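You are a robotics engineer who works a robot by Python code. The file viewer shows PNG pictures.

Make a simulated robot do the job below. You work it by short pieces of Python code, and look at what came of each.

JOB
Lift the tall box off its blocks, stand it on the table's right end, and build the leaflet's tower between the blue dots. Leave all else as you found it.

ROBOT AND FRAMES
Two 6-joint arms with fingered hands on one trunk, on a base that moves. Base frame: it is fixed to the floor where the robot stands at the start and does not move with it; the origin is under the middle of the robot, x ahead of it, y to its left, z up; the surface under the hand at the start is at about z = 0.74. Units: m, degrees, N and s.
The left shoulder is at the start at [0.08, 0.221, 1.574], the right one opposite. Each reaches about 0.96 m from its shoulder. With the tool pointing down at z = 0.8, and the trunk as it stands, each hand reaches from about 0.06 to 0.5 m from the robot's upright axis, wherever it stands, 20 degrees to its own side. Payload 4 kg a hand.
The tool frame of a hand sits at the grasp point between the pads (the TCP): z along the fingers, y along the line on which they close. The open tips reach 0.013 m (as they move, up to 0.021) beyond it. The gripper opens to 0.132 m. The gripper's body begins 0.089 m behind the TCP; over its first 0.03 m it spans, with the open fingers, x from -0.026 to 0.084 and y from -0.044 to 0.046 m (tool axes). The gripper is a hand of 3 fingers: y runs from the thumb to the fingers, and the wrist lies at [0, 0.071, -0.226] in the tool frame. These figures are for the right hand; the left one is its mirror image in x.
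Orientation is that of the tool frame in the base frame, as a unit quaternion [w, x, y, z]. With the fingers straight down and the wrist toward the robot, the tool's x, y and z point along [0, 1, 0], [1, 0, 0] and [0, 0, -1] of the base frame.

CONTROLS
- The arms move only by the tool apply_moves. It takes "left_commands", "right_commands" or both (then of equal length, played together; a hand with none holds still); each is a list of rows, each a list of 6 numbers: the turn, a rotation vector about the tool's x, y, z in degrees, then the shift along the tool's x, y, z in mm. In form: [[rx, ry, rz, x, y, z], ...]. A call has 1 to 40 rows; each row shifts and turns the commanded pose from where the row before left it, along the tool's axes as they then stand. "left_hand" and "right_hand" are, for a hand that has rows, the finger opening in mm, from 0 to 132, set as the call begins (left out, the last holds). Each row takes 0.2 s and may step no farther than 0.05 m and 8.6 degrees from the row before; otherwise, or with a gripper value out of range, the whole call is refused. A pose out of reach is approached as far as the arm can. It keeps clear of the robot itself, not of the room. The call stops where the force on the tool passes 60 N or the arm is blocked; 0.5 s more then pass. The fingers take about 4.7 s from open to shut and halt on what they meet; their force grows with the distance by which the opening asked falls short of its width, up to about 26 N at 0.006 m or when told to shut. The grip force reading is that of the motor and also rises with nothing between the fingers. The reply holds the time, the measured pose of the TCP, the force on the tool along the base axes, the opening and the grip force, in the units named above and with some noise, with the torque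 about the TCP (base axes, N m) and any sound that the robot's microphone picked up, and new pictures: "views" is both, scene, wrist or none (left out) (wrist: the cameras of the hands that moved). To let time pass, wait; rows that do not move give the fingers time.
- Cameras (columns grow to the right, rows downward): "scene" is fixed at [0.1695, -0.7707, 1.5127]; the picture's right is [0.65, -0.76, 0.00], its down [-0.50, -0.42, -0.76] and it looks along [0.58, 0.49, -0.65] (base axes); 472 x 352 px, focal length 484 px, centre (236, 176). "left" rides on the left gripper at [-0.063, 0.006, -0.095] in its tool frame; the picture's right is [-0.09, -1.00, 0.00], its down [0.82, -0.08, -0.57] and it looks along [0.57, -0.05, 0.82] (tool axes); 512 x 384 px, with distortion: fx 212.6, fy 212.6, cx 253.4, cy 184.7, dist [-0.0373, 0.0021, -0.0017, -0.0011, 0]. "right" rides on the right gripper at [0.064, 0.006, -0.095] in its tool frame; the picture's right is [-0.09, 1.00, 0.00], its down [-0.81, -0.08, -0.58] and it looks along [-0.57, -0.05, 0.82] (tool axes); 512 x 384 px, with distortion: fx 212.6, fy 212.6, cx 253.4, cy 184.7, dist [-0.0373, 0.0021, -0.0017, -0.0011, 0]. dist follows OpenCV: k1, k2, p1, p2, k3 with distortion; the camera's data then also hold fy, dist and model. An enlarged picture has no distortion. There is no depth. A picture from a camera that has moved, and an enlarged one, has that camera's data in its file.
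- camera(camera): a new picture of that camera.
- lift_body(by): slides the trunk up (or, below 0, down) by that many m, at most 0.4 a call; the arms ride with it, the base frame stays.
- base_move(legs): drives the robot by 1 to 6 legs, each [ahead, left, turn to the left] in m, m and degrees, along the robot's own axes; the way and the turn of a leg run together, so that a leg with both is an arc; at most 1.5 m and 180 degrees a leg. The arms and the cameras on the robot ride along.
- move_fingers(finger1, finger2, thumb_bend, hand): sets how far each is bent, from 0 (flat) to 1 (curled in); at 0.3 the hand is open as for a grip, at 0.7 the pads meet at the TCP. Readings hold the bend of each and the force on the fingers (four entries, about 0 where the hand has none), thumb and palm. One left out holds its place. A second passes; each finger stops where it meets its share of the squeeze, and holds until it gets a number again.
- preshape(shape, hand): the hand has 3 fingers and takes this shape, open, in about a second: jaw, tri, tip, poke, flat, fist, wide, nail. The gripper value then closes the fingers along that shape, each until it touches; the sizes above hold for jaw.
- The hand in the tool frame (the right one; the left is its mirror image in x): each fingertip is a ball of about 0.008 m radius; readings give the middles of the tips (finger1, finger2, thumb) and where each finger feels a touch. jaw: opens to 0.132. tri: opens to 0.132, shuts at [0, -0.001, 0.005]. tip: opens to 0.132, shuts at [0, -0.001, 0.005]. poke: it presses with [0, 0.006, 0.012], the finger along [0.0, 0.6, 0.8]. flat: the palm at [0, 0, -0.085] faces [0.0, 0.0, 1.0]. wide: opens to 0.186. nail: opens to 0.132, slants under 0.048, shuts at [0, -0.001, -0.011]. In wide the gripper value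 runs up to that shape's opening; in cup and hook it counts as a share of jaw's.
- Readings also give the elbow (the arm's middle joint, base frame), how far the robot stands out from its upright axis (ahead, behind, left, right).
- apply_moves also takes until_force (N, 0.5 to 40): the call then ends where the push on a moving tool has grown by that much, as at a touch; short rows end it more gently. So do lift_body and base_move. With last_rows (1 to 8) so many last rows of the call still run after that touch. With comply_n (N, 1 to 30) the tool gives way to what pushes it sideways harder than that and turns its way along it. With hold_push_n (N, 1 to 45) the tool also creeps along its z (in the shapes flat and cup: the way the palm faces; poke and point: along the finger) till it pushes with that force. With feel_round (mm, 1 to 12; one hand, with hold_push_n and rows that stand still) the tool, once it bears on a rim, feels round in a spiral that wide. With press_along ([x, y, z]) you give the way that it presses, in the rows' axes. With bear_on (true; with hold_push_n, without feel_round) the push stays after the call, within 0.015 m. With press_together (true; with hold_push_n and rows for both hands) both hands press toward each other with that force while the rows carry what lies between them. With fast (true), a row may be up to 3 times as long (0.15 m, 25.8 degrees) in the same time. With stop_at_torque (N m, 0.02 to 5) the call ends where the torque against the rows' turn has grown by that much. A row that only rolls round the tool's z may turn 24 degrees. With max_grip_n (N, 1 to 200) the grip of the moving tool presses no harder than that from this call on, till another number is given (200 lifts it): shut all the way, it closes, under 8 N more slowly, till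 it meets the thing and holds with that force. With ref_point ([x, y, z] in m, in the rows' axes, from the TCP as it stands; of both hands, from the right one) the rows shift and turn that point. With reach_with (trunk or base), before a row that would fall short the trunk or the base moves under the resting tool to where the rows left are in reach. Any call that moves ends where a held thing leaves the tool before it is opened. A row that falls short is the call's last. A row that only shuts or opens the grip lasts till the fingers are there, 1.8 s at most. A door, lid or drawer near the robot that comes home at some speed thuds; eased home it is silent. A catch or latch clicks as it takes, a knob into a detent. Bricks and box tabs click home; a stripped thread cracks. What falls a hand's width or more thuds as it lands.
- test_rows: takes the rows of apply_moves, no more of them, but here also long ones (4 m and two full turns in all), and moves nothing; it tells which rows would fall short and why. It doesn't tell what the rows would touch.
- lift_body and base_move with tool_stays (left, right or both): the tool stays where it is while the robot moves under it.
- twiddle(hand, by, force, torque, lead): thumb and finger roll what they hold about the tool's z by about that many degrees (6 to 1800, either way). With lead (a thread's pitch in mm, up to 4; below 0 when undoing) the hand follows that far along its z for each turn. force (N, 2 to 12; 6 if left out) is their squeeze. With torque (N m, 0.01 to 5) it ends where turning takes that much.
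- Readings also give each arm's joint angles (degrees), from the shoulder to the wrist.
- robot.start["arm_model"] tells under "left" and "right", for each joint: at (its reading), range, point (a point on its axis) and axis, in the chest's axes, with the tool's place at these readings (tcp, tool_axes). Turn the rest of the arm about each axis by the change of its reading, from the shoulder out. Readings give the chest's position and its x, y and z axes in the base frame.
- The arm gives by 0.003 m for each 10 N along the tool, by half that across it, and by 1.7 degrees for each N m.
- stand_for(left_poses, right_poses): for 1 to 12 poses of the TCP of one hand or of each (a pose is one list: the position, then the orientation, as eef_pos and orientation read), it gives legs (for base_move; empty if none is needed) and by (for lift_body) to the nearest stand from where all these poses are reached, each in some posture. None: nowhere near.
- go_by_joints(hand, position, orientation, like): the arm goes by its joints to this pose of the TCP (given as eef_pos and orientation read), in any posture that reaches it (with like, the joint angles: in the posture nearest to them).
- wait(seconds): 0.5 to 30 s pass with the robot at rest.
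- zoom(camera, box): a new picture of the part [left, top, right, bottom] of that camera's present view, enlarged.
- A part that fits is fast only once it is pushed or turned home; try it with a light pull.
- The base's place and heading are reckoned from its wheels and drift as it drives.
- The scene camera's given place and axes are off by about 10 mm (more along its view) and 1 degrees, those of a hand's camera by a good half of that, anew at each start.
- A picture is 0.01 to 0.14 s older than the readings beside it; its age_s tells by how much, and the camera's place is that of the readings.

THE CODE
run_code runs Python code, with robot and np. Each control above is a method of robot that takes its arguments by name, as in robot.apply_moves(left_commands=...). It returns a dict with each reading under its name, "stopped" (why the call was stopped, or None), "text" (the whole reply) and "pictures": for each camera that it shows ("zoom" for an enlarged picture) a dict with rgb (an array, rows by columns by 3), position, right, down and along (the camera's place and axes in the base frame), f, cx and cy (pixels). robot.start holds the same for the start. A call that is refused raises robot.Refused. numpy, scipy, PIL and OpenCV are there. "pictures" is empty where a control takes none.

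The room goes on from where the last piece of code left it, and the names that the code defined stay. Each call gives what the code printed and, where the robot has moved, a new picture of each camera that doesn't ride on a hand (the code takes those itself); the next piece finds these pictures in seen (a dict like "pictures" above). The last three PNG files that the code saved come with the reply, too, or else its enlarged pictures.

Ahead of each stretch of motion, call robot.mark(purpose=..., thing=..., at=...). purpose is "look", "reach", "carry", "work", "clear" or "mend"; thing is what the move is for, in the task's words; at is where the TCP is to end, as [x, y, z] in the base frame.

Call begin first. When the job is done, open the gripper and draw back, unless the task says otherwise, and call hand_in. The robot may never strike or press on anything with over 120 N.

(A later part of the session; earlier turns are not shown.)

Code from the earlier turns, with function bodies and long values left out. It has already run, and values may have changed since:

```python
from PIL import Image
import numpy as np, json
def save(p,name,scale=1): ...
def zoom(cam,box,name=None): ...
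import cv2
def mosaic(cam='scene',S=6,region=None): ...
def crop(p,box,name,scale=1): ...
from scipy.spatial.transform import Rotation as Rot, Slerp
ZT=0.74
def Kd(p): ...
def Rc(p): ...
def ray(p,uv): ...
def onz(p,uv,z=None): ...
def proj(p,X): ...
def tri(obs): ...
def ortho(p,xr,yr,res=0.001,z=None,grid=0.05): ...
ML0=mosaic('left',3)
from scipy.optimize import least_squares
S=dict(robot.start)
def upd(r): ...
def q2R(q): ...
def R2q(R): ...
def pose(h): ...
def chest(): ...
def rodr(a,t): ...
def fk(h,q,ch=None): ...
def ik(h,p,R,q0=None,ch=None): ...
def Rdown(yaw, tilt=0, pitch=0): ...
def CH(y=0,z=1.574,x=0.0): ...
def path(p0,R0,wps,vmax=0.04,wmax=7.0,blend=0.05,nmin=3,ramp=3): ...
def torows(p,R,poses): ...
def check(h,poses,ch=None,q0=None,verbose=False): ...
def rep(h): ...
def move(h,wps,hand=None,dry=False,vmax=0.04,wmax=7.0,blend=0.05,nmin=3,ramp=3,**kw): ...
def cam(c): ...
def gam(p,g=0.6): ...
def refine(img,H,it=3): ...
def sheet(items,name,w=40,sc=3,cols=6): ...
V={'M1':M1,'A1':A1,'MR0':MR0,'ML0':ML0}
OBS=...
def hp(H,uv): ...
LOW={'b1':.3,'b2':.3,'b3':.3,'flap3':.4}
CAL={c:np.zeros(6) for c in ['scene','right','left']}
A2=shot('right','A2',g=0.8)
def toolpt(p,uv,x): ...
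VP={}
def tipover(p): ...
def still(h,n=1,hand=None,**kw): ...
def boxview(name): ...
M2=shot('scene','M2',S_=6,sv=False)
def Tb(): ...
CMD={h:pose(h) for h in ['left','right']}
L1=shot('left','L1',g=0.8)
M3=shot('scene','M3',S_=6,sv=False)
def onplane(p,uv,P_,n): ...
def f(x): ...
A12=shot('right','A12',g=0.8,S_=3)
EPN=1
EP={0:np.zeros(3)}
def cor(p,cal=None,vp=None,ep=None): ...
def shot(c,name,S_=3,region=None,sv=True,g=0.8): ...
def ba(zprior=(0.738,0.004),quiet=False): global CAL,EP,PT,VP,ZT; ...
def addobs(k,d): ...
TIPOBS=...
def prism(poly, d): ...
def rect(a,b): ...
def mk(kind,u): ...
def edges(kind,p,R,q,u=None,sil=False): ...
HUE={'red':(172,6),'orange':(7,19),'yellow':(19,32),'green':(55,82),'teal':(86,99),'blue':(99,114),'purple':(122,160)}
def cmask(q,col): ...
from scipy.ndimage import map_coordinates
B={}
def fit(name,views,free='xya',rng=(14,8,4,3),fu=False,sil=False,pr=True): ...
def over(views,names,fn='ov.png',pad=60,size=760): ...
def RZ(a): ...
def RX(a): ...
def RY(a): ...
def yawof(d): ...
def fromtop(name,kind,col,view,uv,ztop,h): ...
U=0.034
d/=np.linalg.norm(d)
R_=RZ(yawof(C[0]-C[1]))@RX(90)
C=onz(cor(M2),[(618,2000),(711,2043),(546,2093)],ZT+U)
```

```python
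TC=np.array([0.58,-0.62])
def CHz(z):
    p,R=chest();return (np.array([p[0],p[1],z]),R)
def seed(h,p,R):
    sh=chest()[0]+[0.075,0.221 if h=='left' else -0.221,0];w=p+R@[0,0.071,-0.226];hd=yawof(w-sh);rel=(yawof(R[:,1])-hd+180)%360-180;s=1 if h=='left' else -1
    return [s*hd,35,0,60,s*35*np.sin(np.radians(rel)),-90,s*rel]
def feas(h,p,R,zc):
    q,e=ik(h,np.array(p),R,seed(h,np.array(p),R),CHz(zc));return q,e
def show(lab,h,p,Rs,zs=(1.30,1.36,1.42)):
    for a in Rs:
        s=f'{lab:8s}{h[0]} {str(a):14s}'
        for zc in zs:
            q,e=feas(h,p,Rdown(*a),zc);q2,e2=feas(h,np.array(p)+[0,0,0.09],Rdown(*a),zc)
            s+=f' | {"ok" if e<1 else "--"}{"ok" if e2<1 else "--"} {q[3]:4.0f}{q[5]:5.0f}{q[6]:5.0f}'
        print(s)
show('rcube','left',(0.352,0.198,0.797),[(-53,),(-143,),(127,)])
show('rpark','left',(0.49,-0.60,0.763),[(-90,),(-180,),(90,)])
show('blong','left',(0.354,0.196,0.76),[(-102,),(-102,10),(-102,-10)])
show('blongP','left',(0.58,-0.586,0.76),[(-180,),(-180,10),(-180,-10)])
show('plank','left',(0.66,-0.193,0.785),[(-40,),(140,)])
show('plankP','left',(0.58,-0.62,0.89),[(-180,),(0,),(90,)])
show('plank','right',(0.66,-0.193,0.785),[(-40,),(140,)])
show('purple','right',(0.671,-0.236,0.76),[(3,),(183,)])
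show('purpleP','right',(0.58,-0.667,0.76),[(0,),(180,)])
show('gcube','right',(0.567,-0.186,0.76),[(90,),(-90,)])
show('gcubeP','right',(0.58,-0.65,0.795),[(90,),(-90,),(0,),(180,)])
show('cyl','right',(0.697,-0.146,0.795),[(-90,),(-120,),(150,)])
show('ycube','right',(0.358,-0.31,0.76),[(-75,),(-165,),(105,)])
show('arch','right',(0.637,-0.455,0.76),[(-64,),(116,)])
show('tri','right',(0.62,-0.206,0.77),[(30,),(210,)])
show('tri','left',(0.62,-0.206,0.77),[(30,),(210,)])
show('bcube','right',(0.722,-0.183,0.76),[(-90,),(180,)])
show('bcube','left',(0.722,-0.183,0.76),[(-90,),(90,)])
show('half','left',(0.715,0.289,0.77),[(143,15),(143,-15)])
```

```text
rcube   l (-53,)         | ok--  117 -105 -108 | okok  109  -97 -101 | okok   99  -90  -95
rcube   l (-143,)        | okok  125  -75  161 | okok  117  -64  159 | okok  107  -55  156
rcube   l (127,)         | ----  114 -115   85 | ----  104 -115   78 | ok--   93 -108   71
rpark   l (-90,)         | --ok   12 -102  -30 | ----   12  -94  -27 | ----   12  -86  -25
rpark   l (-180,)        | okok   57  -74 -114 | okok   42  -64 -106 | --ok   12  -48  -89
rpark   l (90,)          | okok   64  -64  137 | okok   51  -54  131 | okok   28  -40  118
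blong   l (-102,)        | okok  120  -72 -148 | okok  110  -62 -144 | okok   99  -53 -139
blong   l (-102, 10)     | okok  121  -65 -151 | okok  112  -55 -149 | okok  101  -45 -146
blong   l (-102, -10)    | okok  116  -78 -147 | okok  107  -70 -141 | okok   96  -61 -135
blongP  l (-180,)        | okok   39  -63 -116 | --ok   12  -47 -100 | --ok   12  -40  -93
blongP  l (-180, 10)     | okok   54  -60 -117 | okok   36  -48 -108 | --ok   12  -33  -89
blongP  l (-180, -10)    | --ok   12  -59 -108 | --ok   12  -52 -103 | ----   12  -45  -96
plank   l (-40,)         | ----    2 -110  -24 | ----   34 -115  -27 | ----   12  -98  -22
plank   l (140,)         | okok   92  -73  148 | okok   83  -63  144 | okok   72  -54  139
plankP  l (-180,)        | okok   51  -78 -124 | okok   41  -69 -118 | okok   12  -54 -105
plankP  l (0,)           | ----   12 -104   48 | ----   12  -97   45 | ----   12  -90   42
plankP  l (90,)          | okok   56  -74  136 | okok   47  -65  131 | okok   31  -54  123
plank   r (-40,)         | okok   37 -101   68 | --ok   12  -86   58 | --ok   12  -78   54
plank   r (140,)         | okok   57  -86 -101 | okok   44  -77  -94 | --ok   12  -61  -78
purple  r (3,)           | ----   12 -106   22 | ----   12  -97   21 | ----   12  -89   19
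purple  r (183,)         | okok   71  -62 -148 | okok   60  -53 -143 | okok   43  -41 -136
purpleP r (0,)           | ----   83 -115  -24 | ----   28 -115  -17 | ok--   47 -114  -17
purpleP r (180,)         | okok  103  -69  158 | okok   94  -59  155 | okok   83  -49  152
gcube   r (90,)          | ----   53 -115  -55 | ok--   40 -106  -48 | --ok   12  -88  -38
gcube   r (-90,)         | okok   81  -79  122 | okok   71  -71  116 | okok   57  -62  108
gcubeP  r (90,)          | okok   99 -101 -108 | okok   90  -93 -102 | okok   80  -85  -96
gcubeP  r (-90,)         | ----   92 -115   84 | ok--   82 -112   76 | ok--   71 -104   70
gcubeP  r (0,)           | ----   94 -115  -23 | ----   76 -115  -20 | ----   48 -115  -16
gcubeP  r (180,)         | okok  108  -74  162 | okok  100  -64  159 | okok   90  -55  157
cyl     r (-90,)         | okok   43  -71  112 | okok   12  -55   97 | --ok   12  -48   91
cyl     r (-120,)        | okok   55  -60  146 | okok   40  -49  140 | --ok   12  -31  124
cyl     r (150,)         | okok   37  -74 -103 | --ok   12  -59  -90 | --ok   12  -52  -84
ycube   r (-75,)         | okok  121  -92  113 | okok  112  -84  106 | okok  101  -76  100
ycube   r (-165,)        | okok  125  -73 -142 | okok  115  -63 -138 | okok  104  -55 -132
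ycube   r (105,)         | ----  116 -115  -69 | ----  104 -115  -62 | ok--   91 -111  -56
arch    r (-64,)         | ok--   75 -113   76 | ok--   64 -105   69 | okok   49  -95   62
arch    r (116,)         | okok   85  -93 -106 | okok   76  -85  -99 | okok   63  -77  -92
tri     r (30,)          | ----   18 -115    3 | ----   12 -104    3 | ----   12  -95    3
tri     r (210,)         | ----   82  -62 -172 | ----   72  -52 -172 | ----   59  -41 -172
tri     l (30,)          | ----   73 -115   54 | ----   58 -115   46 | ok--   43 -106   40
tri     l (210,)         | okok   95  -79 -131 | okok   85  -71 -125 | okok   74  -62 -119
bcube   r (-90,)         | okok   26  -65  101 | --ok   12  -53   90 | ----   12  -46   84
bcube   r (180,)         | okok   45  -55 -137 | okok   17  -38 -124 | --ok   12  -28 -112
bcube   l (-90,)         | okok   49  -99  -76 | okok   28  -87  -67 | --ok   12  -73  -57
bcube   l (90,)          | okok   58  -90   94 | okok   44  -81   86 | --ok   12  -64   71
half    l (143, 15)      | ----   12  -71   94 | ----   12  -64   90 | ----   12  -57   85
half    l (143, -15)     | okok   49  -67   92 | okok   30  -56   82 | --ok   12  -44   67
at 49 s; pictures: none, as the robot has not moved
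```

```python
TC=np.array([0.62,-0.60])
C0=chest()[0].copy();DB=np.array([0.10,-0.02,0])
def CHz(z): return (np.r_[(chest()[0]+DB)[:2],z],chest()[1])
def seed(h,p,R):
    sh=chest()[0]+DB+[0.075,0.221 if h=='left' else -0.221,0];w=p+R@[0,0.071,-0.226];hd=yawof(w-sh);rel=(yawof(R[:,1])-hd+180)%360-180;s=1 if h=='left' else -1
    return [s*hd,35,0,60,s*35*np.sin(np.radians(rel)),-90,s*rel]
zs=(1.28,1.32,1.36)
show('rcube','left',(0.352,0.198,0.797),[(-53,)],zs)
show('rpark','left',(0.53,-0.583,0.763),[(-180,)],zs)
show('blong','left',(0.354,0.196,0.76),[(-102,)],zs)
show('blongP','left',(0.62,-0.566,0.76),[(-180,)],zs)
show('plank','right',(0.66,-0.193,0.785),[(-40,)],zs)
show('plankP','right',(0.62,-0.60,0.89),[(-180,)],zs)
show('purple','left',(0.671,-0.236,0.76),[(-177,),(-177,10)],zs)
show('purpleP','left',(0.62,-0.647,0.76),[(-180,),(-180,10)],zs)
show('gcube','left',(0.567,-0.186,0.76),[(90,),(-90,)],zs)
show('gcubeP','left',(0.62,-0.631,0.795),[(90,),(-180,)],zs)
show('cyl','left',(0.697,-0.146,0.795),[(-120,),(120,)],zs)
show('ycube','left',(0.358,-0.31,0.76),[(-165,),(15,),(105,)],zs)
show('arch','left',(0.637,-0.455,0.76),[(116,)],zs)
show('archP','left',(0.62,-0.60,0.856),[(90,-90),(90,-45)],zs)
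show('tri','right',(0.62,-0.206,0.77),[(30,)],(1.32,1.38,1.42))
show('tri','left',(0.62,-0.206,0.77),[(30,),(30,-15)],(1.38,1.44,1.5))
show('bcube','left',(0.722,-0.183,0.76),[(-90,),(90,)],zs)
show('half','left',(0.715,0.289,0.77),[(143,-15)],zs)
show('pair','right',(0.584,-0.60,0.76),[(90,20)],zs)
show('standby','right',(0.40,-1.02,1.03),[(50,),(20,)],zs)
print(Rdown(90,-90),Rdown(90,20))
```

```text
rcube   l (-53,)         | okok  127  -98 -122 | okok  122  -92 -118 | okok  116  -87 -113
rpark   l (-180,)        | okok   78  -84 -117 | okok   72  -79 -113 | okok   65  -73 -109
blong   l (-102,)        | okok  128  -69 -168 | okok  122  -62 -167 | okok  115  -56 -166
blongP  l (-180,)        | okok   70  -76 -122 | okok   63  -71 -118 | okok   54  -65 -114
plank   r (-40,)         | ok--   72 -110   85 | ok--   66 -105   80 | okok   58 -100   76
plankP  r (-180,)        | ----  133  -94  172 | ok--  129  -87  172 | ok--  125  -80  171
purple  l (-177,)        | okok  107  -73 -156 | okok  102  -66 -154 | okok   96  -60 -152
purple  l (-177, 10)     | okok  109  -68 -158 | okok  104  -62 -157 | okok   97  -55 -156
purpleP l (-180,)        | okok   44  -70 -112 | okok   31  -62 -106 | --ok   12  -51  -95
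purpleP l (-180, 10)     | okok   58  -66 -112 | okok   49  -60 -108 | okok   37  -52 -101
gcube   l (90,)          | ok--  117 -104  105 | okok  111  -99  101 | okok  105  -93   96
gcube   l (-90,)         | ----  113 -115  -84 | ----  106 -115  -79 | ok--  100 -111  -74
gcubeP  l (90,)          | okok   63  -69  138 | okok   57  -63  134 | okok   48  -56  130
gcubeP  l (-180,)        | okok   57  -77 -118 | okok   49  -71 -114 | okok   39  -64 -109
cyl     l (-120,)        | okok  103  -98 -117 | okok   98  -93 -113 | okok   92  -88 -109
cyl     l (120,)         | okok  105  -92  126 | okok  100  -87  122 | okok   95  -82  119
ycube   l (-165,)        | ok--  130 -105 -100 | okok  123 -100  -95 | okok  117  -95  -91
ycube   l (15,)          | ----  127 -115   80 | ----  120 -115   75 | ok--  113 -113   70
ycube   l (105,)         | ok--  136  -66  158 | okok  129  -59  156 | okok  122  -53  154
arch    l (116,)         | okok   92  -70  154 | okok   86  -64  152 | okok   80  -58  149
archP   l (90, -90)      | --ok   79  -29  172 | --ok   75  -27  172 | ----   71  -25  172
archP   l (90, -45)      | okok   93  -54  138 | okok   88  -48  139 | okok   82  -42  142
tri     r (30,)          | ----    2 -109   10 | ----   35 -115   11 | ok--   23 -105   10
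tri     l (30,)          | ----   85 -115   49 | ok--   70 -113   42 | ok--   53 -102   37
tri     l (30, -15)      | ----   89 -115   37 | ok--   76 -109   31 | okok   60  -99   24
bcube   l (-90,)         | ok--   83 -112  -86 | ok--   77 -107  -81 | okok   70 -101  -77
bcube   l (90,)          | okok   89 -101  101 | okok   83  -96   97 | okok   76  -91   92
half    l (143, -15)     | okok   74  -82   93 | okok   68  -77   89 | okok   60  -71   84
pair    r (90, 20)       | ----  100 -115 -114 | ok--   93 -114 -109 | ok--   87 -109 -104
standby r (50,)          | ----  112 -115 -144 | ok--  110 -115 -140 | ok--  108 -111 -136
standby r (20,)          | ----  109 -115 -125 | ----  107 -115 -120 | ----  104 -115 -115
[[-0.  0.  1.]
 [ 0.  1. -0.]
 [-1.  0. -0.]] [[-0.9397  0.     -0.342 ]
 [ 0.      1.      0.    ]
 [ 0.342   0.     -0.9397]]
at 49 s; pictures: none, as the robot has not moved
```

```python
DB=np.array([0.08,0.0,0]);TC=np.array([0.605,-0.61]);x,y=TC
zs=(1.28,1.31,1.34)
show('blong','left',(0.354,0.196,0.76),[(-102,)],zs)
show('blongP','left',(x,y+0.034,0.76),[(-180,)],zs)
show('plank','right',(0.66,-0.193,0.785),[(-40,)],zs)
show('plankP','right',(x,y,0.89),[(-180,),(-180,-8)],zs)
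show('purple','left',(0.671,-0.236,0.76),[(-177,),(-177,12)],zs)
show('purpleP','left',(x,y-0.047,0.76),[(-180,),(-180,12)],zs)
show('gcube','left',(0.567,-0.186,0.76),[(90,)],zs)
show('gcubeP','left',(x,y-0.031,0.795),[(90,),(-180,),(-180,10)],zs)
show('ycube','left',(0.358,-0.31,0.76),[(-165,),(-165,10),(105,)],zs)
show('ycubeP','left',(x,y-0.031,0.83),[(90,),(-180,),(-180,10)],zs)
show('arch','left',(0.637,-0.455,0.76),[(116,15),(116,25),(116,35)],zs)
show('archP','left',(x,y,0.856),[(90,-75),(90,-65),(90,-55)],zs)
show('half','left',(0.715,0.289,0.77),[(143,-15)],zs)
show('pair','right',(x-0.036,y,0.76),[(90,-20)],zs)
show('standby','right',(0.42,-1.02,1.03),[(80,),(60,)],zs)
```

```text
blong   l (-102,)        | okok  129  -70 -162 | okok  124  -65 -160 | okok  119  -60 -159
blongP  l (-180,)        | okok   61  -74 -119 | okok   55  -70 -116 | okok   48  -65 -112
plank   r (-40,)         | ok--   70 -112   82 | ok--   65 -108   79 | okok   60 -104   75
plankP  r (-180,)        | okok  131  -95  169 | okok  128  -89  168 | okok  125  -84  167
plankP  r (-180, -8)     | ok--  129  -96  171 | ok--  127  -91  169 | ok--  124  -86  167
purple  l (-177,)        | okok  103  -72 -155 | okok   99  -68 -153 | okok   94  -63 -151
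purple  l (-177, 12)     | okok  105  -67 -156 | okok  101  -62 -156 | okok   97  -57 -155
purpleP l (-180,)        | okok   20  -61 -103 | --ok   12  -55  -98 | --ok   12  -51  -95
purpleP l (-180, 12)     | okok   49  -62 -108 | okok   41  -57 -104 | okok   29  -50  -98
gcube   l (90,)          | okok  113 -102  107 | okok  109  -98  104 | okok  105  -94  101
gcubeP  l (90,)          | okok   53  -64  137 | okok   47  -60  134 | okok   40  -54  130
gcubeP  l (-180,)        | okok   44  -73 -114 | okok   37  -67 -110 | okok   24  -60 -104
gcubeP  l (-180, 10)     | okok   58  -70 -114 | okok   53  -65 -111 | okok   46  -60 -107
ycube   l (-165,)        | ok--  127 -104 -103 | okok  122 -100  -99 | okok  117  -96  -96
ycube   l (-165, 10)     | okok  131  -94  -95 | okok  126  -90  -91 | okok  121  -86  -88
ycube   l (105,)         | okok  133  -68  157 | okok  128  -63  156 | okok  123  -58  154
ycubeP  l (90,)          | okok   59  -69  139 | okok   54  -65  137 | okok   49  -60  135
ycubeP  l (-180,)        | okok   51  -78 -118 | okok   45  -73 -115 | okok   38  -68 -111
ycubeP  l (-180, 10)     | okok   64  -74 -117 | okok   59  -70 -114 | okok   54  -66 -111
arch    l (116, 15)      | okok   78  -73  153 | okok   73  -69  150 | okok   68  -64  147
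arch    l (116, 25)      | okok   71  -75  152 | okok   65  -71  148 | okok   59  -67  144
arch    l (116, 35)      | okok   61  -77  150 | okok   55  -73  146 | okok   47  -69  141
archP   l (90, -75)      | okok   77  -32  164 | --ok   71  -30  172 | --ok   68  -28  172
archP   l (90, -65)      | okok   82  -38  151 | okok   77  -34  157 | okok   71  -31  164
archP   l (90, -55)      | okok   85  -45  143 | okok   81  -41  146 | okok   76  -36  150
half    l (143, -15)     | okok   74  -80   96 | okok   69  -76   92 | okok   64  -72   89
pair    r (90, -20)      | okok  123  -86  -91 | okok  118  -82  -87 | okok  113  -78  -84
standby r (80,)          | ok--  109 -109 -159 | ok--  109 -106 -157 | okok  108 -102 -155
standby r (60,)          | ok--  105 -114 -146 | ok--  105 -111 -143 | ok--  104 -108 -141
at 49 s; pictures: none, as the robot has not moved
```

```python
TC=np.array([0.605,-0.615])
def move2(wl,wr,hl=None,hr=None,dry=False,**k):
    n=max(len(path(*CMD['left'],wl,**k)),len(path(*CMD['right'],wr,**k)))
    k['nmin']=n;pl=path(*CMD['left'],wl,**k);pr=path(*CMD['right'],wr,**k)
    a=dict(left_commands=torows(*CMD['left'],pl),right_commands=torows(*CMD['right'],pr))
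    if dry:
        for h,ps in(('left',pl),('right',pr)):
            w,Q=check(h,ps);print(h,n,'rows; worst',round(w,1),Q.min(0).round(0),Q.max(0).round(0))
        print(robot.test_rows(**a)['text'][:700]);return
    if hl is not None:a['left_hand']=hl
    if hr is not None:a['right_hand']=hr
    r=upd(robot.apply_moves(**a));CMD['left']=pl[-1];CMD['right']=pr[-1];rep('left');rep('right')
    if r['stopped']:
        for h in CMD:CMD[h]=pose(h)
    return r
wl=[((0.625,-0.215,0.96),Rdown(-6,0,-10)),((0.52,-0.04,1.06),Rdown(-42,0,-18)),((0.272,0.198,1.15),Rdown(-53))]
wr=[((0.36,-1.02,1.28),Rdown(82))]
move2(wl,wr,dry=True,blend=0.12)
```

```text
left 19 rows; worst 39.7 [ -15.  -11.    0.   43.  -42. -115. -125.] [  52.   34.    0.  135.   10. -110.   15.]
right 19 rows; worst 0.0 [  52.   25.    0.   65.  -27. -103. -156.] [  61.   32.    0.  107.  -23.  -63. -135.]
left hand would fall short: row 2, 3, 4, 5, 6, 7, 8, 9, 10, 11, 12, 13, 14, 15, 16, 17, 18, 19 (row 2: joint 5 at its end (1 is at the shoulder); short by 0.005 m and 2.0 degrees; another posture of the arm reaches the last pose; with reach_with the robot looks for a place from which the rows are in reach)
left fingertips at the last pose, as now bent (base frame): [[0.306, 0.131, 1.145], [0.325, 0.145, 1.145], [0.225, 0.257, 1.146]]
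right fingertips at the last pose, as now bent (base frame): [[0.353, -0.959, 1.273], [0.377, -0.962, 1.272], [0.35, -1.067, 1.274]]
at 49 s; pictures: scene
```

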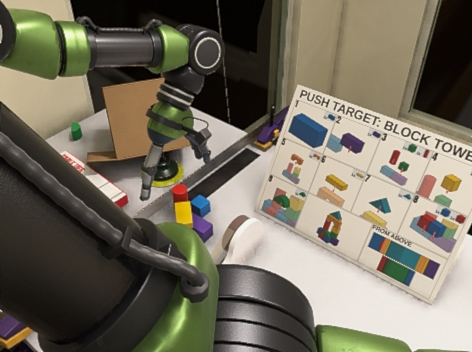

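```python
DB=np.zeros(3)
def ikt(h,p,R):
    p=np.array(p,float);return ik(h,p,R,seed(h,p,R))
def jwp(h,p,R,n=6,start=None,lift=0,v=0.04):
    p0,R0=start or CMD[h];p=np.array(p,float)
    q0,e0=ik(h,p0,R0) if start is None else ikt(h,p0,R0);q1,e1=ikt(h,p,R)
    if e1>1:print('target err',e1,q1)
    out=[]
    for s in np.arange(1,n)/n:
        q=q0+s*(q1-q0);q[5]=max(q[5],-110)
        a,b,_=fk(h,q);out.append((a+[0,0,lift*np.sin(np.pi*s)],Rot.from_matrix(b).as_matrix(),v))
    return out+[(p,R,v)]
wl=jwp('left',(0.272,0.198,0.865+0.25),Rdown(-53))
for w in wl:print(w[0],w[1][:,2])
move2(wl,wr,dry=True,blend=0.12)
```

```text
[ 0.6619 -0.1348  0.9446] [ 0.1979 -0.1256 -0.9721]
[ 0.6477 -0.0347  0.963 ] [ 0.2845 -0.1818 -0.9413]
[0.5975 0.0587 0.9892] [ 0.3204 -0.1846 -0.9291]
[0.5129 0.1353 1.0223] [ 0.2885 -0.1408 -0.9471]
[0.4007 0.1849 1.0632] [ 0.1811 -0.0682 -0.9811]
[0.272 0.198 1.115] [ 0.  0. -1.]
left 21 rows; worst 0.0 [ -14.  -10.    0.   40.  -40. -114. -121.] [  52.   35.    0.  131.    9. -105.   13.]
right 21 rows; worst 0.0 [  52.   25.    0.   65.  -27. -103. -156.] [  61.   32.    0.  107.  -23.  -63. -135.]
every row is in reach
left fingertips at the last pose, as now bent (base frame): [[0.306, 0.131, 1.11], [0.325, 0.146, 1.11], [0.226, 0.257, 1.111]]
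right fingertips at the last pose, as now bent (base frame): [[0.353, -0.959, 1.273], [0.377, -0.962, 1.272], [0.35, -1.067, 1.275]]
at 49 s; pictures: scene
```

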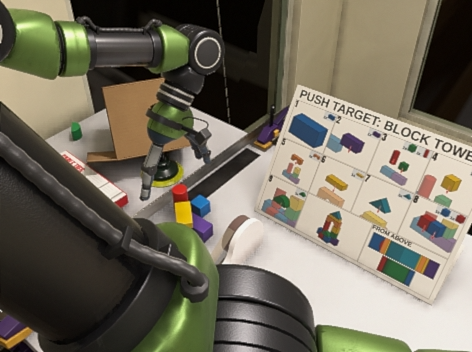

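```python
wl=[(w[0]+[dx,0,0],w[1],w[2]) for w,dx in zip(wl,[-0.04,-0.06,-0.06,-0.04,-0.02,0])]
def ok2(wl,wr,**k):
    n=max(len(path(*CMD['left'],wl,**k)),len(path(*CMD['right'],wr,**k)))
    t=robot.test_rows(left_commands=torows(*CMD['left'],path(*CMD['left'],wl,nmin=n,**k)),right_commands=torows(*CMD['right'],path(*CMD['right'],wr,nmin=n,**k)))['text']
    if 'every row is in reach' not in t: print(t);return False
    return True
if ok2(wl,wr,blend=0.12):
    robot.mark(purpose='reach',thing='red cube',at=[0.352,0.198,0.80])
    move2(wl,wr,hl=60,hr=56,blend=0.12)
    L2=shot('left','L2')
```

```text
left hand would fall short: row 2, 3, 4, 5, 6, 7, 8, 9, 10, 11, 12, 13, 14, 15, 16, 17, 18, 19 (row 2: joint 5 at its end (1 is at the shoulder); short by 0.012 m and 2.0 degrees; another posture of the arm reaches the last pose; with reach_with the robot looks for a place from which the rows are in reach)
left fingertips at the last pose, as now bent (base frame): [[0.306, 0.131, 1.11], [0.325, 0.145, 1.11], [0.226, 0.257, 1.111]]
right fingertips at the last pose, as now bent (base frame): [[0.353, -0.959, 1.273], [0.377, -0.962, 1.272], [0.35, -1.067, 1.274]]
at 49 s; pictures: scene
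```

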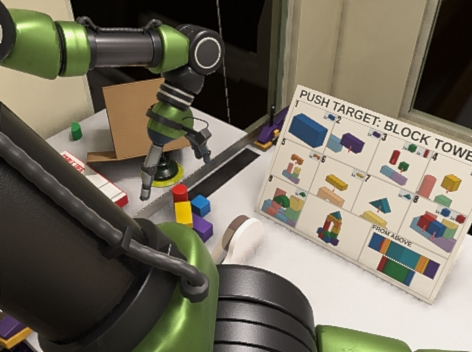

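```python
wl=jwp('left',(0.272,0.198,0.865+0.25),Rdown(-53))
if ok2(wl,wr,blend=0.12):
    robot.mark(purpose='reach',thing='red cube',at=[0.352,0.198,0.80])
    move2(wl,wr,hl=60,hr=56,blend=0.12)
    L2=shot('left','L2');print(S['left_fingertips'],S['right_fingertips'])
    A13=shot('right','A13',S_=2)
```

```text
left t 54.3 pos [0.2709 0.1962 1.1145] err mm [-1.1 -1.8 -0.5] deg [ 0. -0. -0.] F [0.1, 0.3, 0.1] open 0.0597 grip 0.0 ff [0.0, 0.1, 0.0, 0.0, 0.0, 0.0] stopped None
right t 54.3 pos [ 0.358  -1.0127  1.2776] err mm [-2.   7.3 -2.4] deg [-1.1 -0.4 -0. ] F [-0.3, 0.2, -0.1] open 0.0553 grip 0.1 ff [0.0, 0.0, 0.0, 0.0, 0.1, 0.0] stopped None
[[-0.0115, 0.0381, 0.0055], [0.0115, 0.0386, 0.0056], [0.0004, -0.0386, 0.004]] [[0.0123, 0.0362, 0.0056], [-0.0124, 0.0363, 0.0052], [0.0006, -0.0366, 0.0039]]
at 54 s; pictures: scene, L2.png, A13.png
```

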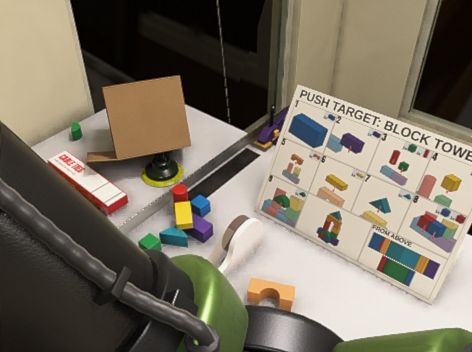

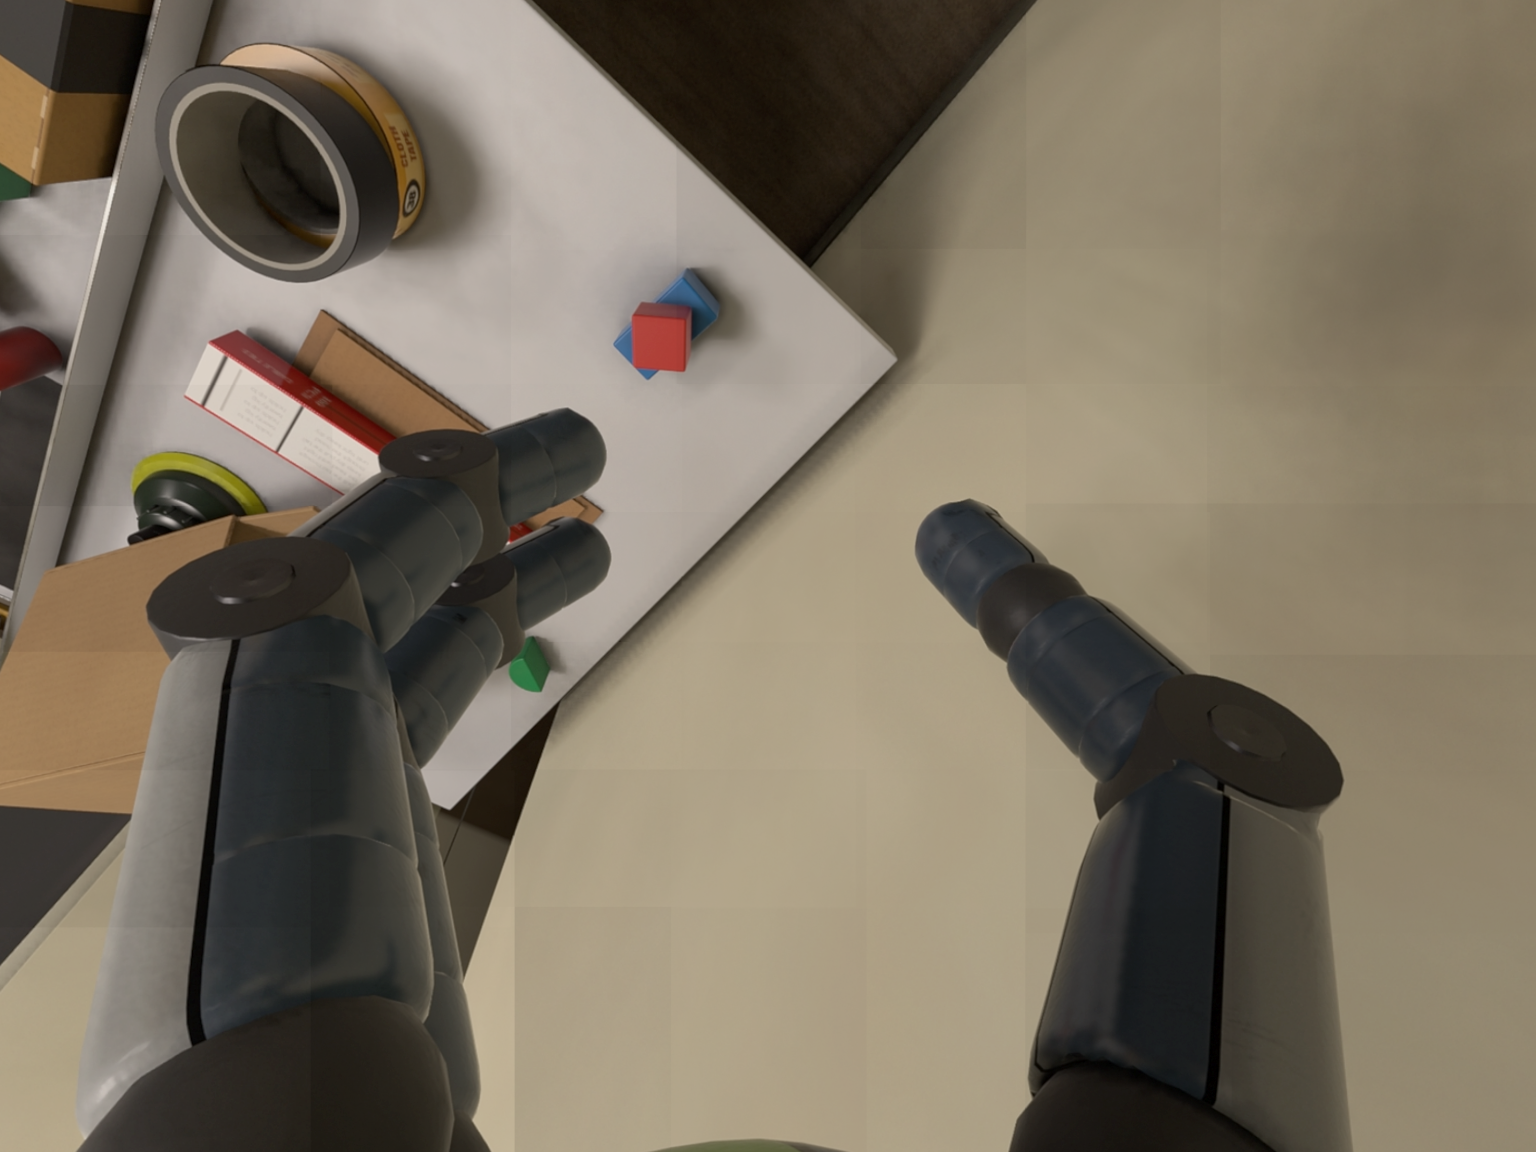

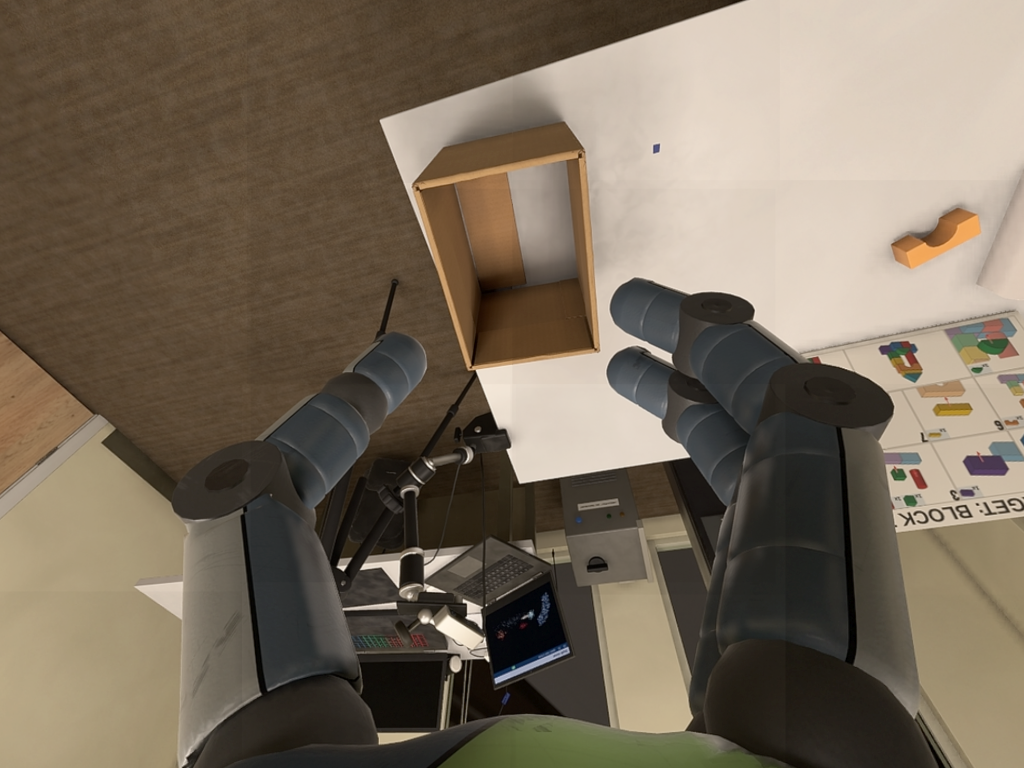

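```python
r=upd(robot.base_move(legs=[[0.08,0,0]]));print(r['t'],r['stopped'],r['robot x, y, heading'],r['left_eef_pos'],r['right_eef_pos'])
if not r['stopped']:
    r=upd(robot.lift_body(by=-0.245));print(r['text'])
CMD={h:pose(h) for h in ['left','right']}
EPN=2;EP[1]=np.zeros(3)
L3=shot('left','L3');A14=shot('right','A14')
```

```text
56.3 None [0.1401, -0.3014, 0.1] [0.3493, 0.1972, 1.1148] [0.4347, -1.0132, 1.279]
t: 59.7
left_eef_pos: [0.3522, 0.1973, 0.8712]
left_orientation: [0.0, 0.949, 0.315, 0.0]
left_contact_force: [0.6, 1.3, -0.3]
left_wrist_torque: [-0.03, -0.03, 0.0]
left_opening: 0.0597
left_grasp_force: 0.0
left_shape: jaw
left_bend: [0.52, 0.52, 0.52]
left_finger forces: [0.1, 0.0, 0.1, 0.0, 0.0, 0.0]
left_fingertips: [[-0.0115, 0.0381, 0.0055], [0.0115, 0.0386, 0.0056], [0.0004, -0.0386, 0.004]]
left_joint angles: [52.3, -10.8, 0.0, 131.7, -39.7, -104.2, -121.3]
left_elbow: [0.2024, -0.1069, 0.9549]
right_eef_pos: [0.4382, -1.013, 1.0348]
right_orientation: [0.001, 0.069, 0.998, -0.009]
right_contact_force: [0.9, 0.0, 0.0]
right_wrist_torque: [-0.03, 0.01, 0.0]
right_opening: 0.0553
right_grasp_force: 0.0
right_shape: wide
right_bend: [0.53, 0.53, 0.53]
right_finger forces: [0.0, 0.1, 0.0, 0.0, 0.0, 0.0]
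right_fingertips: [[0.0123, 0.0362, 0.0056], [-0.0124, 0.0363, 0.0052], [0.0006, -0.0366, 0.0039]]
right_joint angles: [61.5, 30.5, 0.0, 109.1, -23.3, -103.3, -156.4]
right_elbow: [0.3279, -0.7165, 1.0242]
trunk travel left (down, up): [-0.581, 0.259]
robot x, y, heading: [0.1401, -0.3014, 0.1]
stands out: [0.359, 0.29, 0.563, 0.784]
chest position: [0.1424, -0.3027, 1.3283]
chest axes: [[1.0, -0.0014, -0.0014], [0.0014, 1.0, 0.001], [0.0014, -0.001, 1.0]]
at 60 s; pictures: scene, L3.png, A14.png
```

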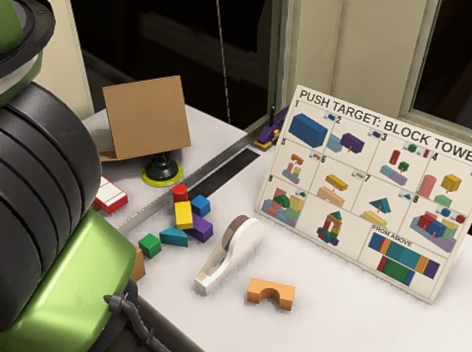

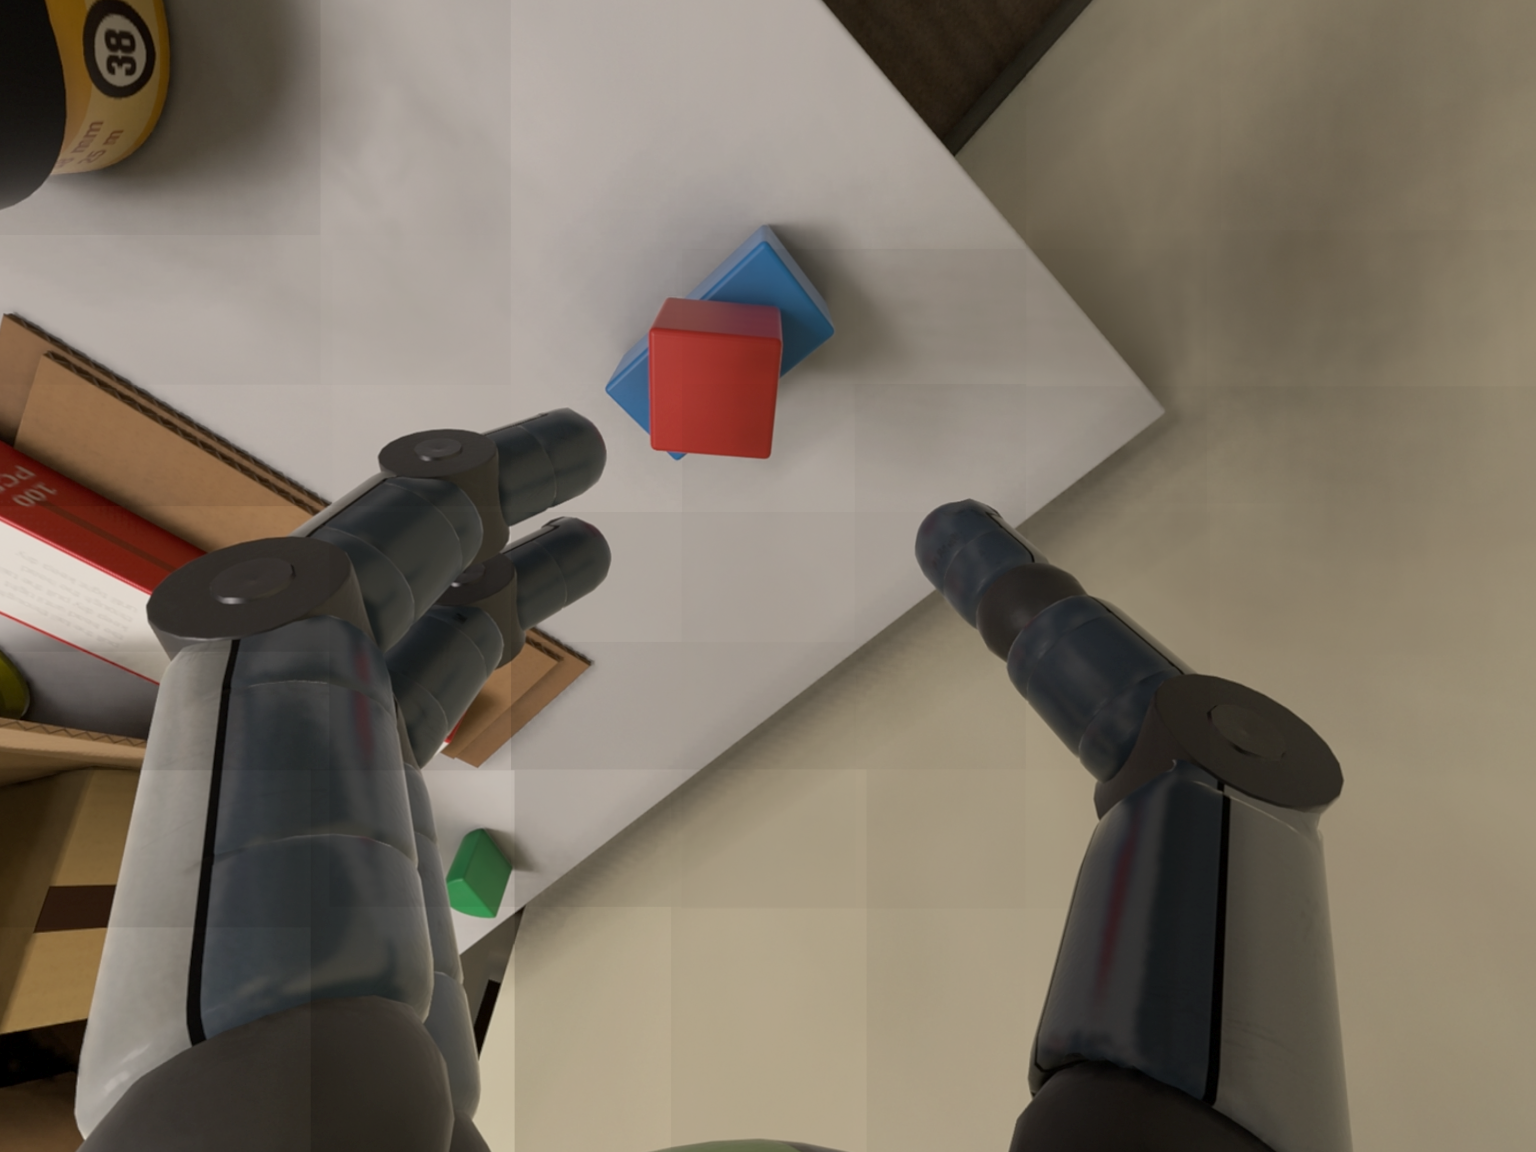

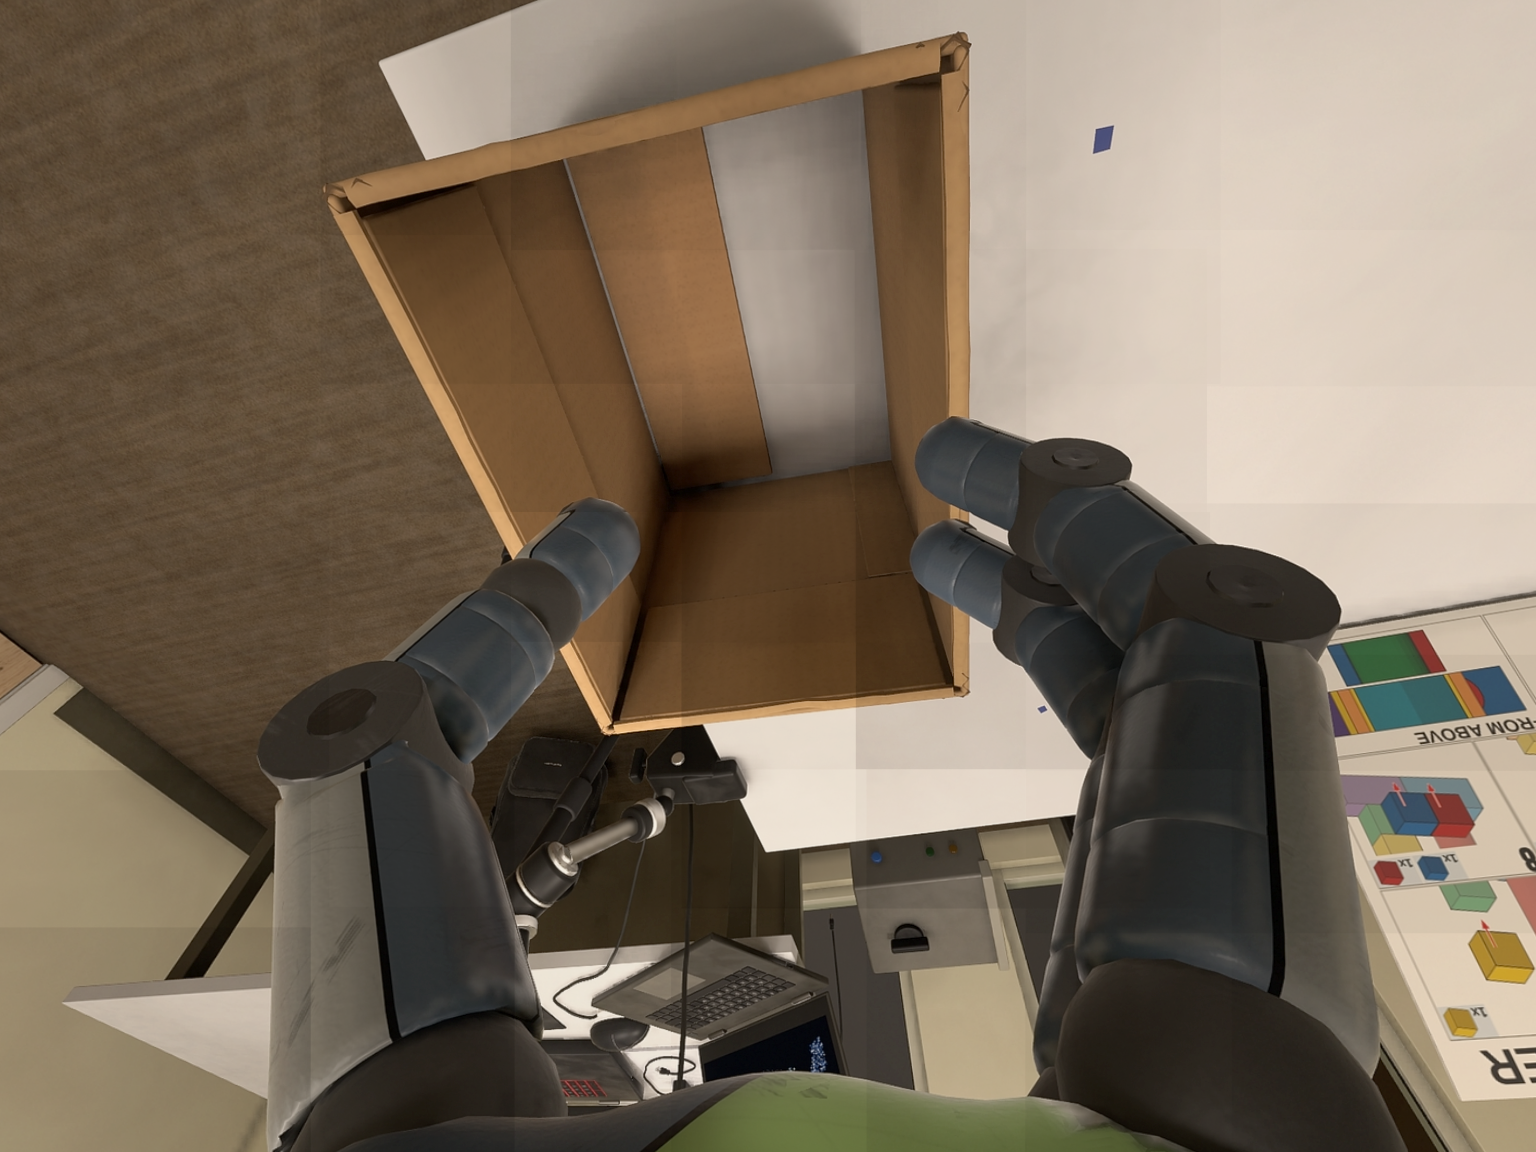

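```python
addobs('L2',dict(card=(322,310),card2=(337,327),card3=(604,511),T_c1=(898,358),r1=(631,315),r2=(689,321),r3=(685,372),r4=(634,366)))
addobs('L3',dict(card=(3,314),card2=(44,353),card3=(592,663),T_c1=(1165,410),r1=(649,328),r2=(782,339),r3=(770,460),r4=(651,449)))
addobs('A14',dict(T_dot2=(1103,139),T_dot3=(1042,709),L0=(1506,666),L1=(1423,630),L4=(1446,672),T_c2=(765,852),L3=(1482,615)))
addobs('A12',dict(T_c2=(701,849),L3=(1456,658)))
TIPOBS+=[('L3',0,(564,451)),('L3',1,(574,554)),('L3',2,(958,545)),('A14',0,(956,459)),('A14',1,(946,557)),('A14',2,(596,543))]
ba()
fit('rcube',['L3','L2'],'xyza',fu=True);fit('blong',['L3','L2'],'xyza',fu=True)
B['rcube']['p'][2]=ZT+1.5*U;fit('rcube',['L3'],'xya');B['blong']['p'][2]=ZT+.5*U;fit('blong',['L3'],'xya')
fit('half',['ML0','M3','L2','L3'],'xyza',fu=True)
over(['L3','L2'],['rcube','blong'],size=600)
print('wall',onz(cor(L2),[(812,262),(1036,0)],0.08),tri([(cor(L2),(557,708)),(cor(L3),(525,907))]))
for k,uv in [('L2',[(557,708),(465,970)]),('L3',[(525,907),(484,1045)]),('M3',[(565,680),(420,0)])]:
    v=ray(cor(V[k]),uv);print(cor(V[k])['position'],v[:,1]/v[:,0])
```

```text
rms 3.657220541246556 max 74.31930391256736 ZT 0.7384222955857792 0.0009247871876188302 EP {0: array([ 0.0006, -0.0044, -0.0003]), 1: array([ 0.0007,  0.0001, -0.0006])}
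scene [ 0.6 -1.2 -8.6] [ 0.79 -0.46 -0.13] sd [2.  2.4 1.5] [0.13 0.1  0.09]
right [-1.5 -0.5 -7.9] [-0.17 -0.49  0.06] sd [0.4 0.5 0.7] [0.13 0.08 0.09]
left [ 0.1  2.2 -3.3] [ 0.23 -0.19 -0.23] sd [0.6 0.6 0.7] [0.16 0.14 0.11]
A1 [0.7 0.3 0.2] [-0.15  0.04 -0.09]
MR0 [-0.2  0.5 -0.1] [-0.14 -0.05 -0.08]
ML0 [-0.2 -0.2 -0.3] [ 0.06 -0.07 -0.  ]
A2 [ 0.  -0.3 -0.2] [0.03 0.01 0.02]
L1 [0.1 0.2 0.2] [-0.05 -0.   -0.02]
A12 [-0.1 -0.2  0.4] [ 0.13 -0.01  0.03]
L2 [-0.1 -0.  -0.1] [ 0.03 -0.1   0.02]
L3 [ 0.2 -0.2  0.2] [-0.02  0.16  0.05]
A14 [ 0.4 -0.1 -0.1] [0.13 0.08 0.13]
L0 {'M1': 1.6, 'MR0': 1.1, 'A1': 0.2, 'A2': 0.9, 'A12': 0.7, 'A14': 3.5}
T_c2 {'A14': 1.5, 'A12': 4.4}
rcube [0.3541 0.1959 0.7883] ZYX [-143.    0.    0.] u 0.034 n [36, 42] med 0.04 inl 0.95
blong [0.3566 0.1867 0.7723] ZYX [172.8   0.    0. ] u 0.0325 n [54, 130] med 0.11 inl 0.95
rcube [0.3538 0.1956 0.7894] ZYX [-142.9    0.     0. ] u 0.034 n [36] med 0.44 inl 0.93
blong [0.3595 0.1873 0.7554] ZYX [172.2   0.    0. ] u 0.034 n [86] med 0.34 inl 0.98
half [0.7093 0.2921 0.7573] ZYX [52.4  0.  90. ] u 0.0331 n [77, 77, 93, 92] med 0.06 inl 0.97
wall [[ 0.3244  0.3518  0.08  ]
 [-0.1101  0.3451  0.08  ]] (array([0.7842, 0.352 , 0.7308]), [0.00039855162300579075, 0.0003985516230056816])
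[0.225  0.1548 1.2141] [0.3534 0.3515]
[0.3049 0.1541 0.9696] [0.412  0.4121]
[ 0.1656 -0.7749  1.5192] [1.7182 1.709 ]
at 60 s; pictures: ov.png
```

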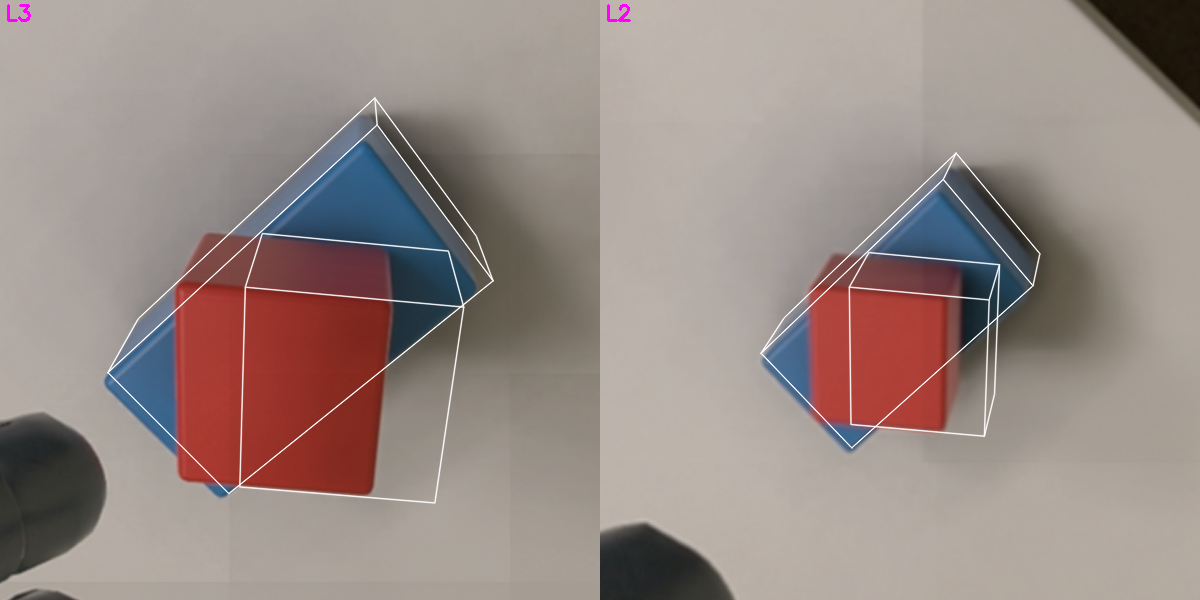

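```python
for n in ['T_c1','T_c2','r1','r2','r3','r4','card','card2','card3','T_dot2','T_dot3']:print(n,PT[n])
for k,j,uv in TIPOBS:
    tp,tR=V[k]['tool'];print(k,j,(proj(cor(dict(V[k],ep=EPN),None,{}),tp+tR@np.array(V[k]['tips'][j]))[0]-uv).round(1))
for n in OBS:
    if n.startswith('T_') and abs(PT[n][2]-ZT)>0.002:print(n,PT[n])
```

```text
T_c1 [0.2709 0.3331 0.7354]
T_c2 [ 0.9845 -1.1494  0.7756]
r1 [0.3744 0.1662 0.7531]
r2 [0.3423 0.1957 0.7794]
r3 [0.3649 0.2118 0.8028]
r4 [0.3815 0.183  0.8106]
card [ 0.5238 -0.0008  0.7423]
card2 [0.527  0.0142 0.7457]
card3 [0.5273 0.2432 0.7428]
T_dot2 [ 0.427  -0.8348  0.7382]
T_dot3 [ 0.8737 -0.8611  0.7374]
A12 2 [-2.6 -0.6]
A12 0 [-7.3 -0.5]
A12 1 [-8.3  2.3]
A2 2 [-2.6 -5.3]
A2 0 [ 1.  -9.1]
A2 1 [ 0.1 -0.1]
L1 0 [ 1.3 13.3]
L1 1 [ 7.  10.3]
L1 2 [-0.4  2.1]
L3 0 [-4.7 -6.4]
L3 1 [-7.3 -4.1]
L3 2 [ 6.6 -4.9]
A14 0 [ 4.4 -1.9]
A14 1 [6.  8.8]
A14 2 [-7.7  3.4]
T_c1 [0.2709 0.3331 0.7354]
T_c2 [ 0.9845 -1.1494  0.7756]
at 60 s; pictures: none, as the robot has not moved
```

```python
for n in ['T_c2','r1','r2','r3','r4']:OBS.pop(n)
ba(quiet=True)
fromtop('rcube','cube','red','L3',[(649,328),(782,339),(770,460),(651,449)],ZT+2*U,U)
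fromtop('blong','long','blue','L3',[(763,239),(605,389),(678,461),(835,332)],ZT+U,U)
for n in ['rcube','blong']:
    fit(n,['L3'],'xya');fit(n,['L3','L2','L1b']+(['ML0'] if n=='blong' else []),'xyza',fu=True,rng=(24,14,8,4,3))
over(['L3','L1b','ML0'],['rcube','blong'],size=500)
```

```text
rms 0.6509847910129397 max 3.3487384519314674 ZT 0.7381927979864111 0.0009002986962190668 EP {0: array([ 0.002 , -0.0061,  0.0003]), 1: array([ 0.0016, -0.0014, -0.0008])}
scene [ 2.2 -1.8 -9.6] [ 0.79 -0.42 -0.23] sd [1.9 2.3 1.5] [0.13 0.1  0.09]
right [-1.6 -1.1 -8.4] [-0.42 -0.53  0.02] sd [0.4 0.5 0.7] [0.12 0.08 0.09]
left [ 0.2  2.3 -3.4] [ 0.26 -0.27 -0.29] sd [0.6 0.6 0.7] [0.16 0.14 0.11]
L0 {'M1': 1.7, 'MR0': 1.2, 'A1': 0.3, 'A2': 0.9, 'A12': 0.9, 'A14': 3.3}
rcube [0.3607 0.1865 0.7892] ZYX [126.8   0.    0. ] u 0.034 n [118] med 0.45 inl 0.98
rcube [0.36   0.1861 0.793 ] ZYX [127.2   0.    0. ] u 0.0335 n [106, 133, 106] med 0.49 inl 0.83
blong [0.3626 0.1863 0.7552] ZYX [-7.4  0.   0. ] u 0.034 n [127] med 0.16 inl 0.98
blong [0.3618 0.1859 0.7592] ZYX [-7.3  0.   0. ] u 0.0336 n [120, 132, 122, 73] med 0.44 inl 0.8
at 60 s; pictures: ov.png
```

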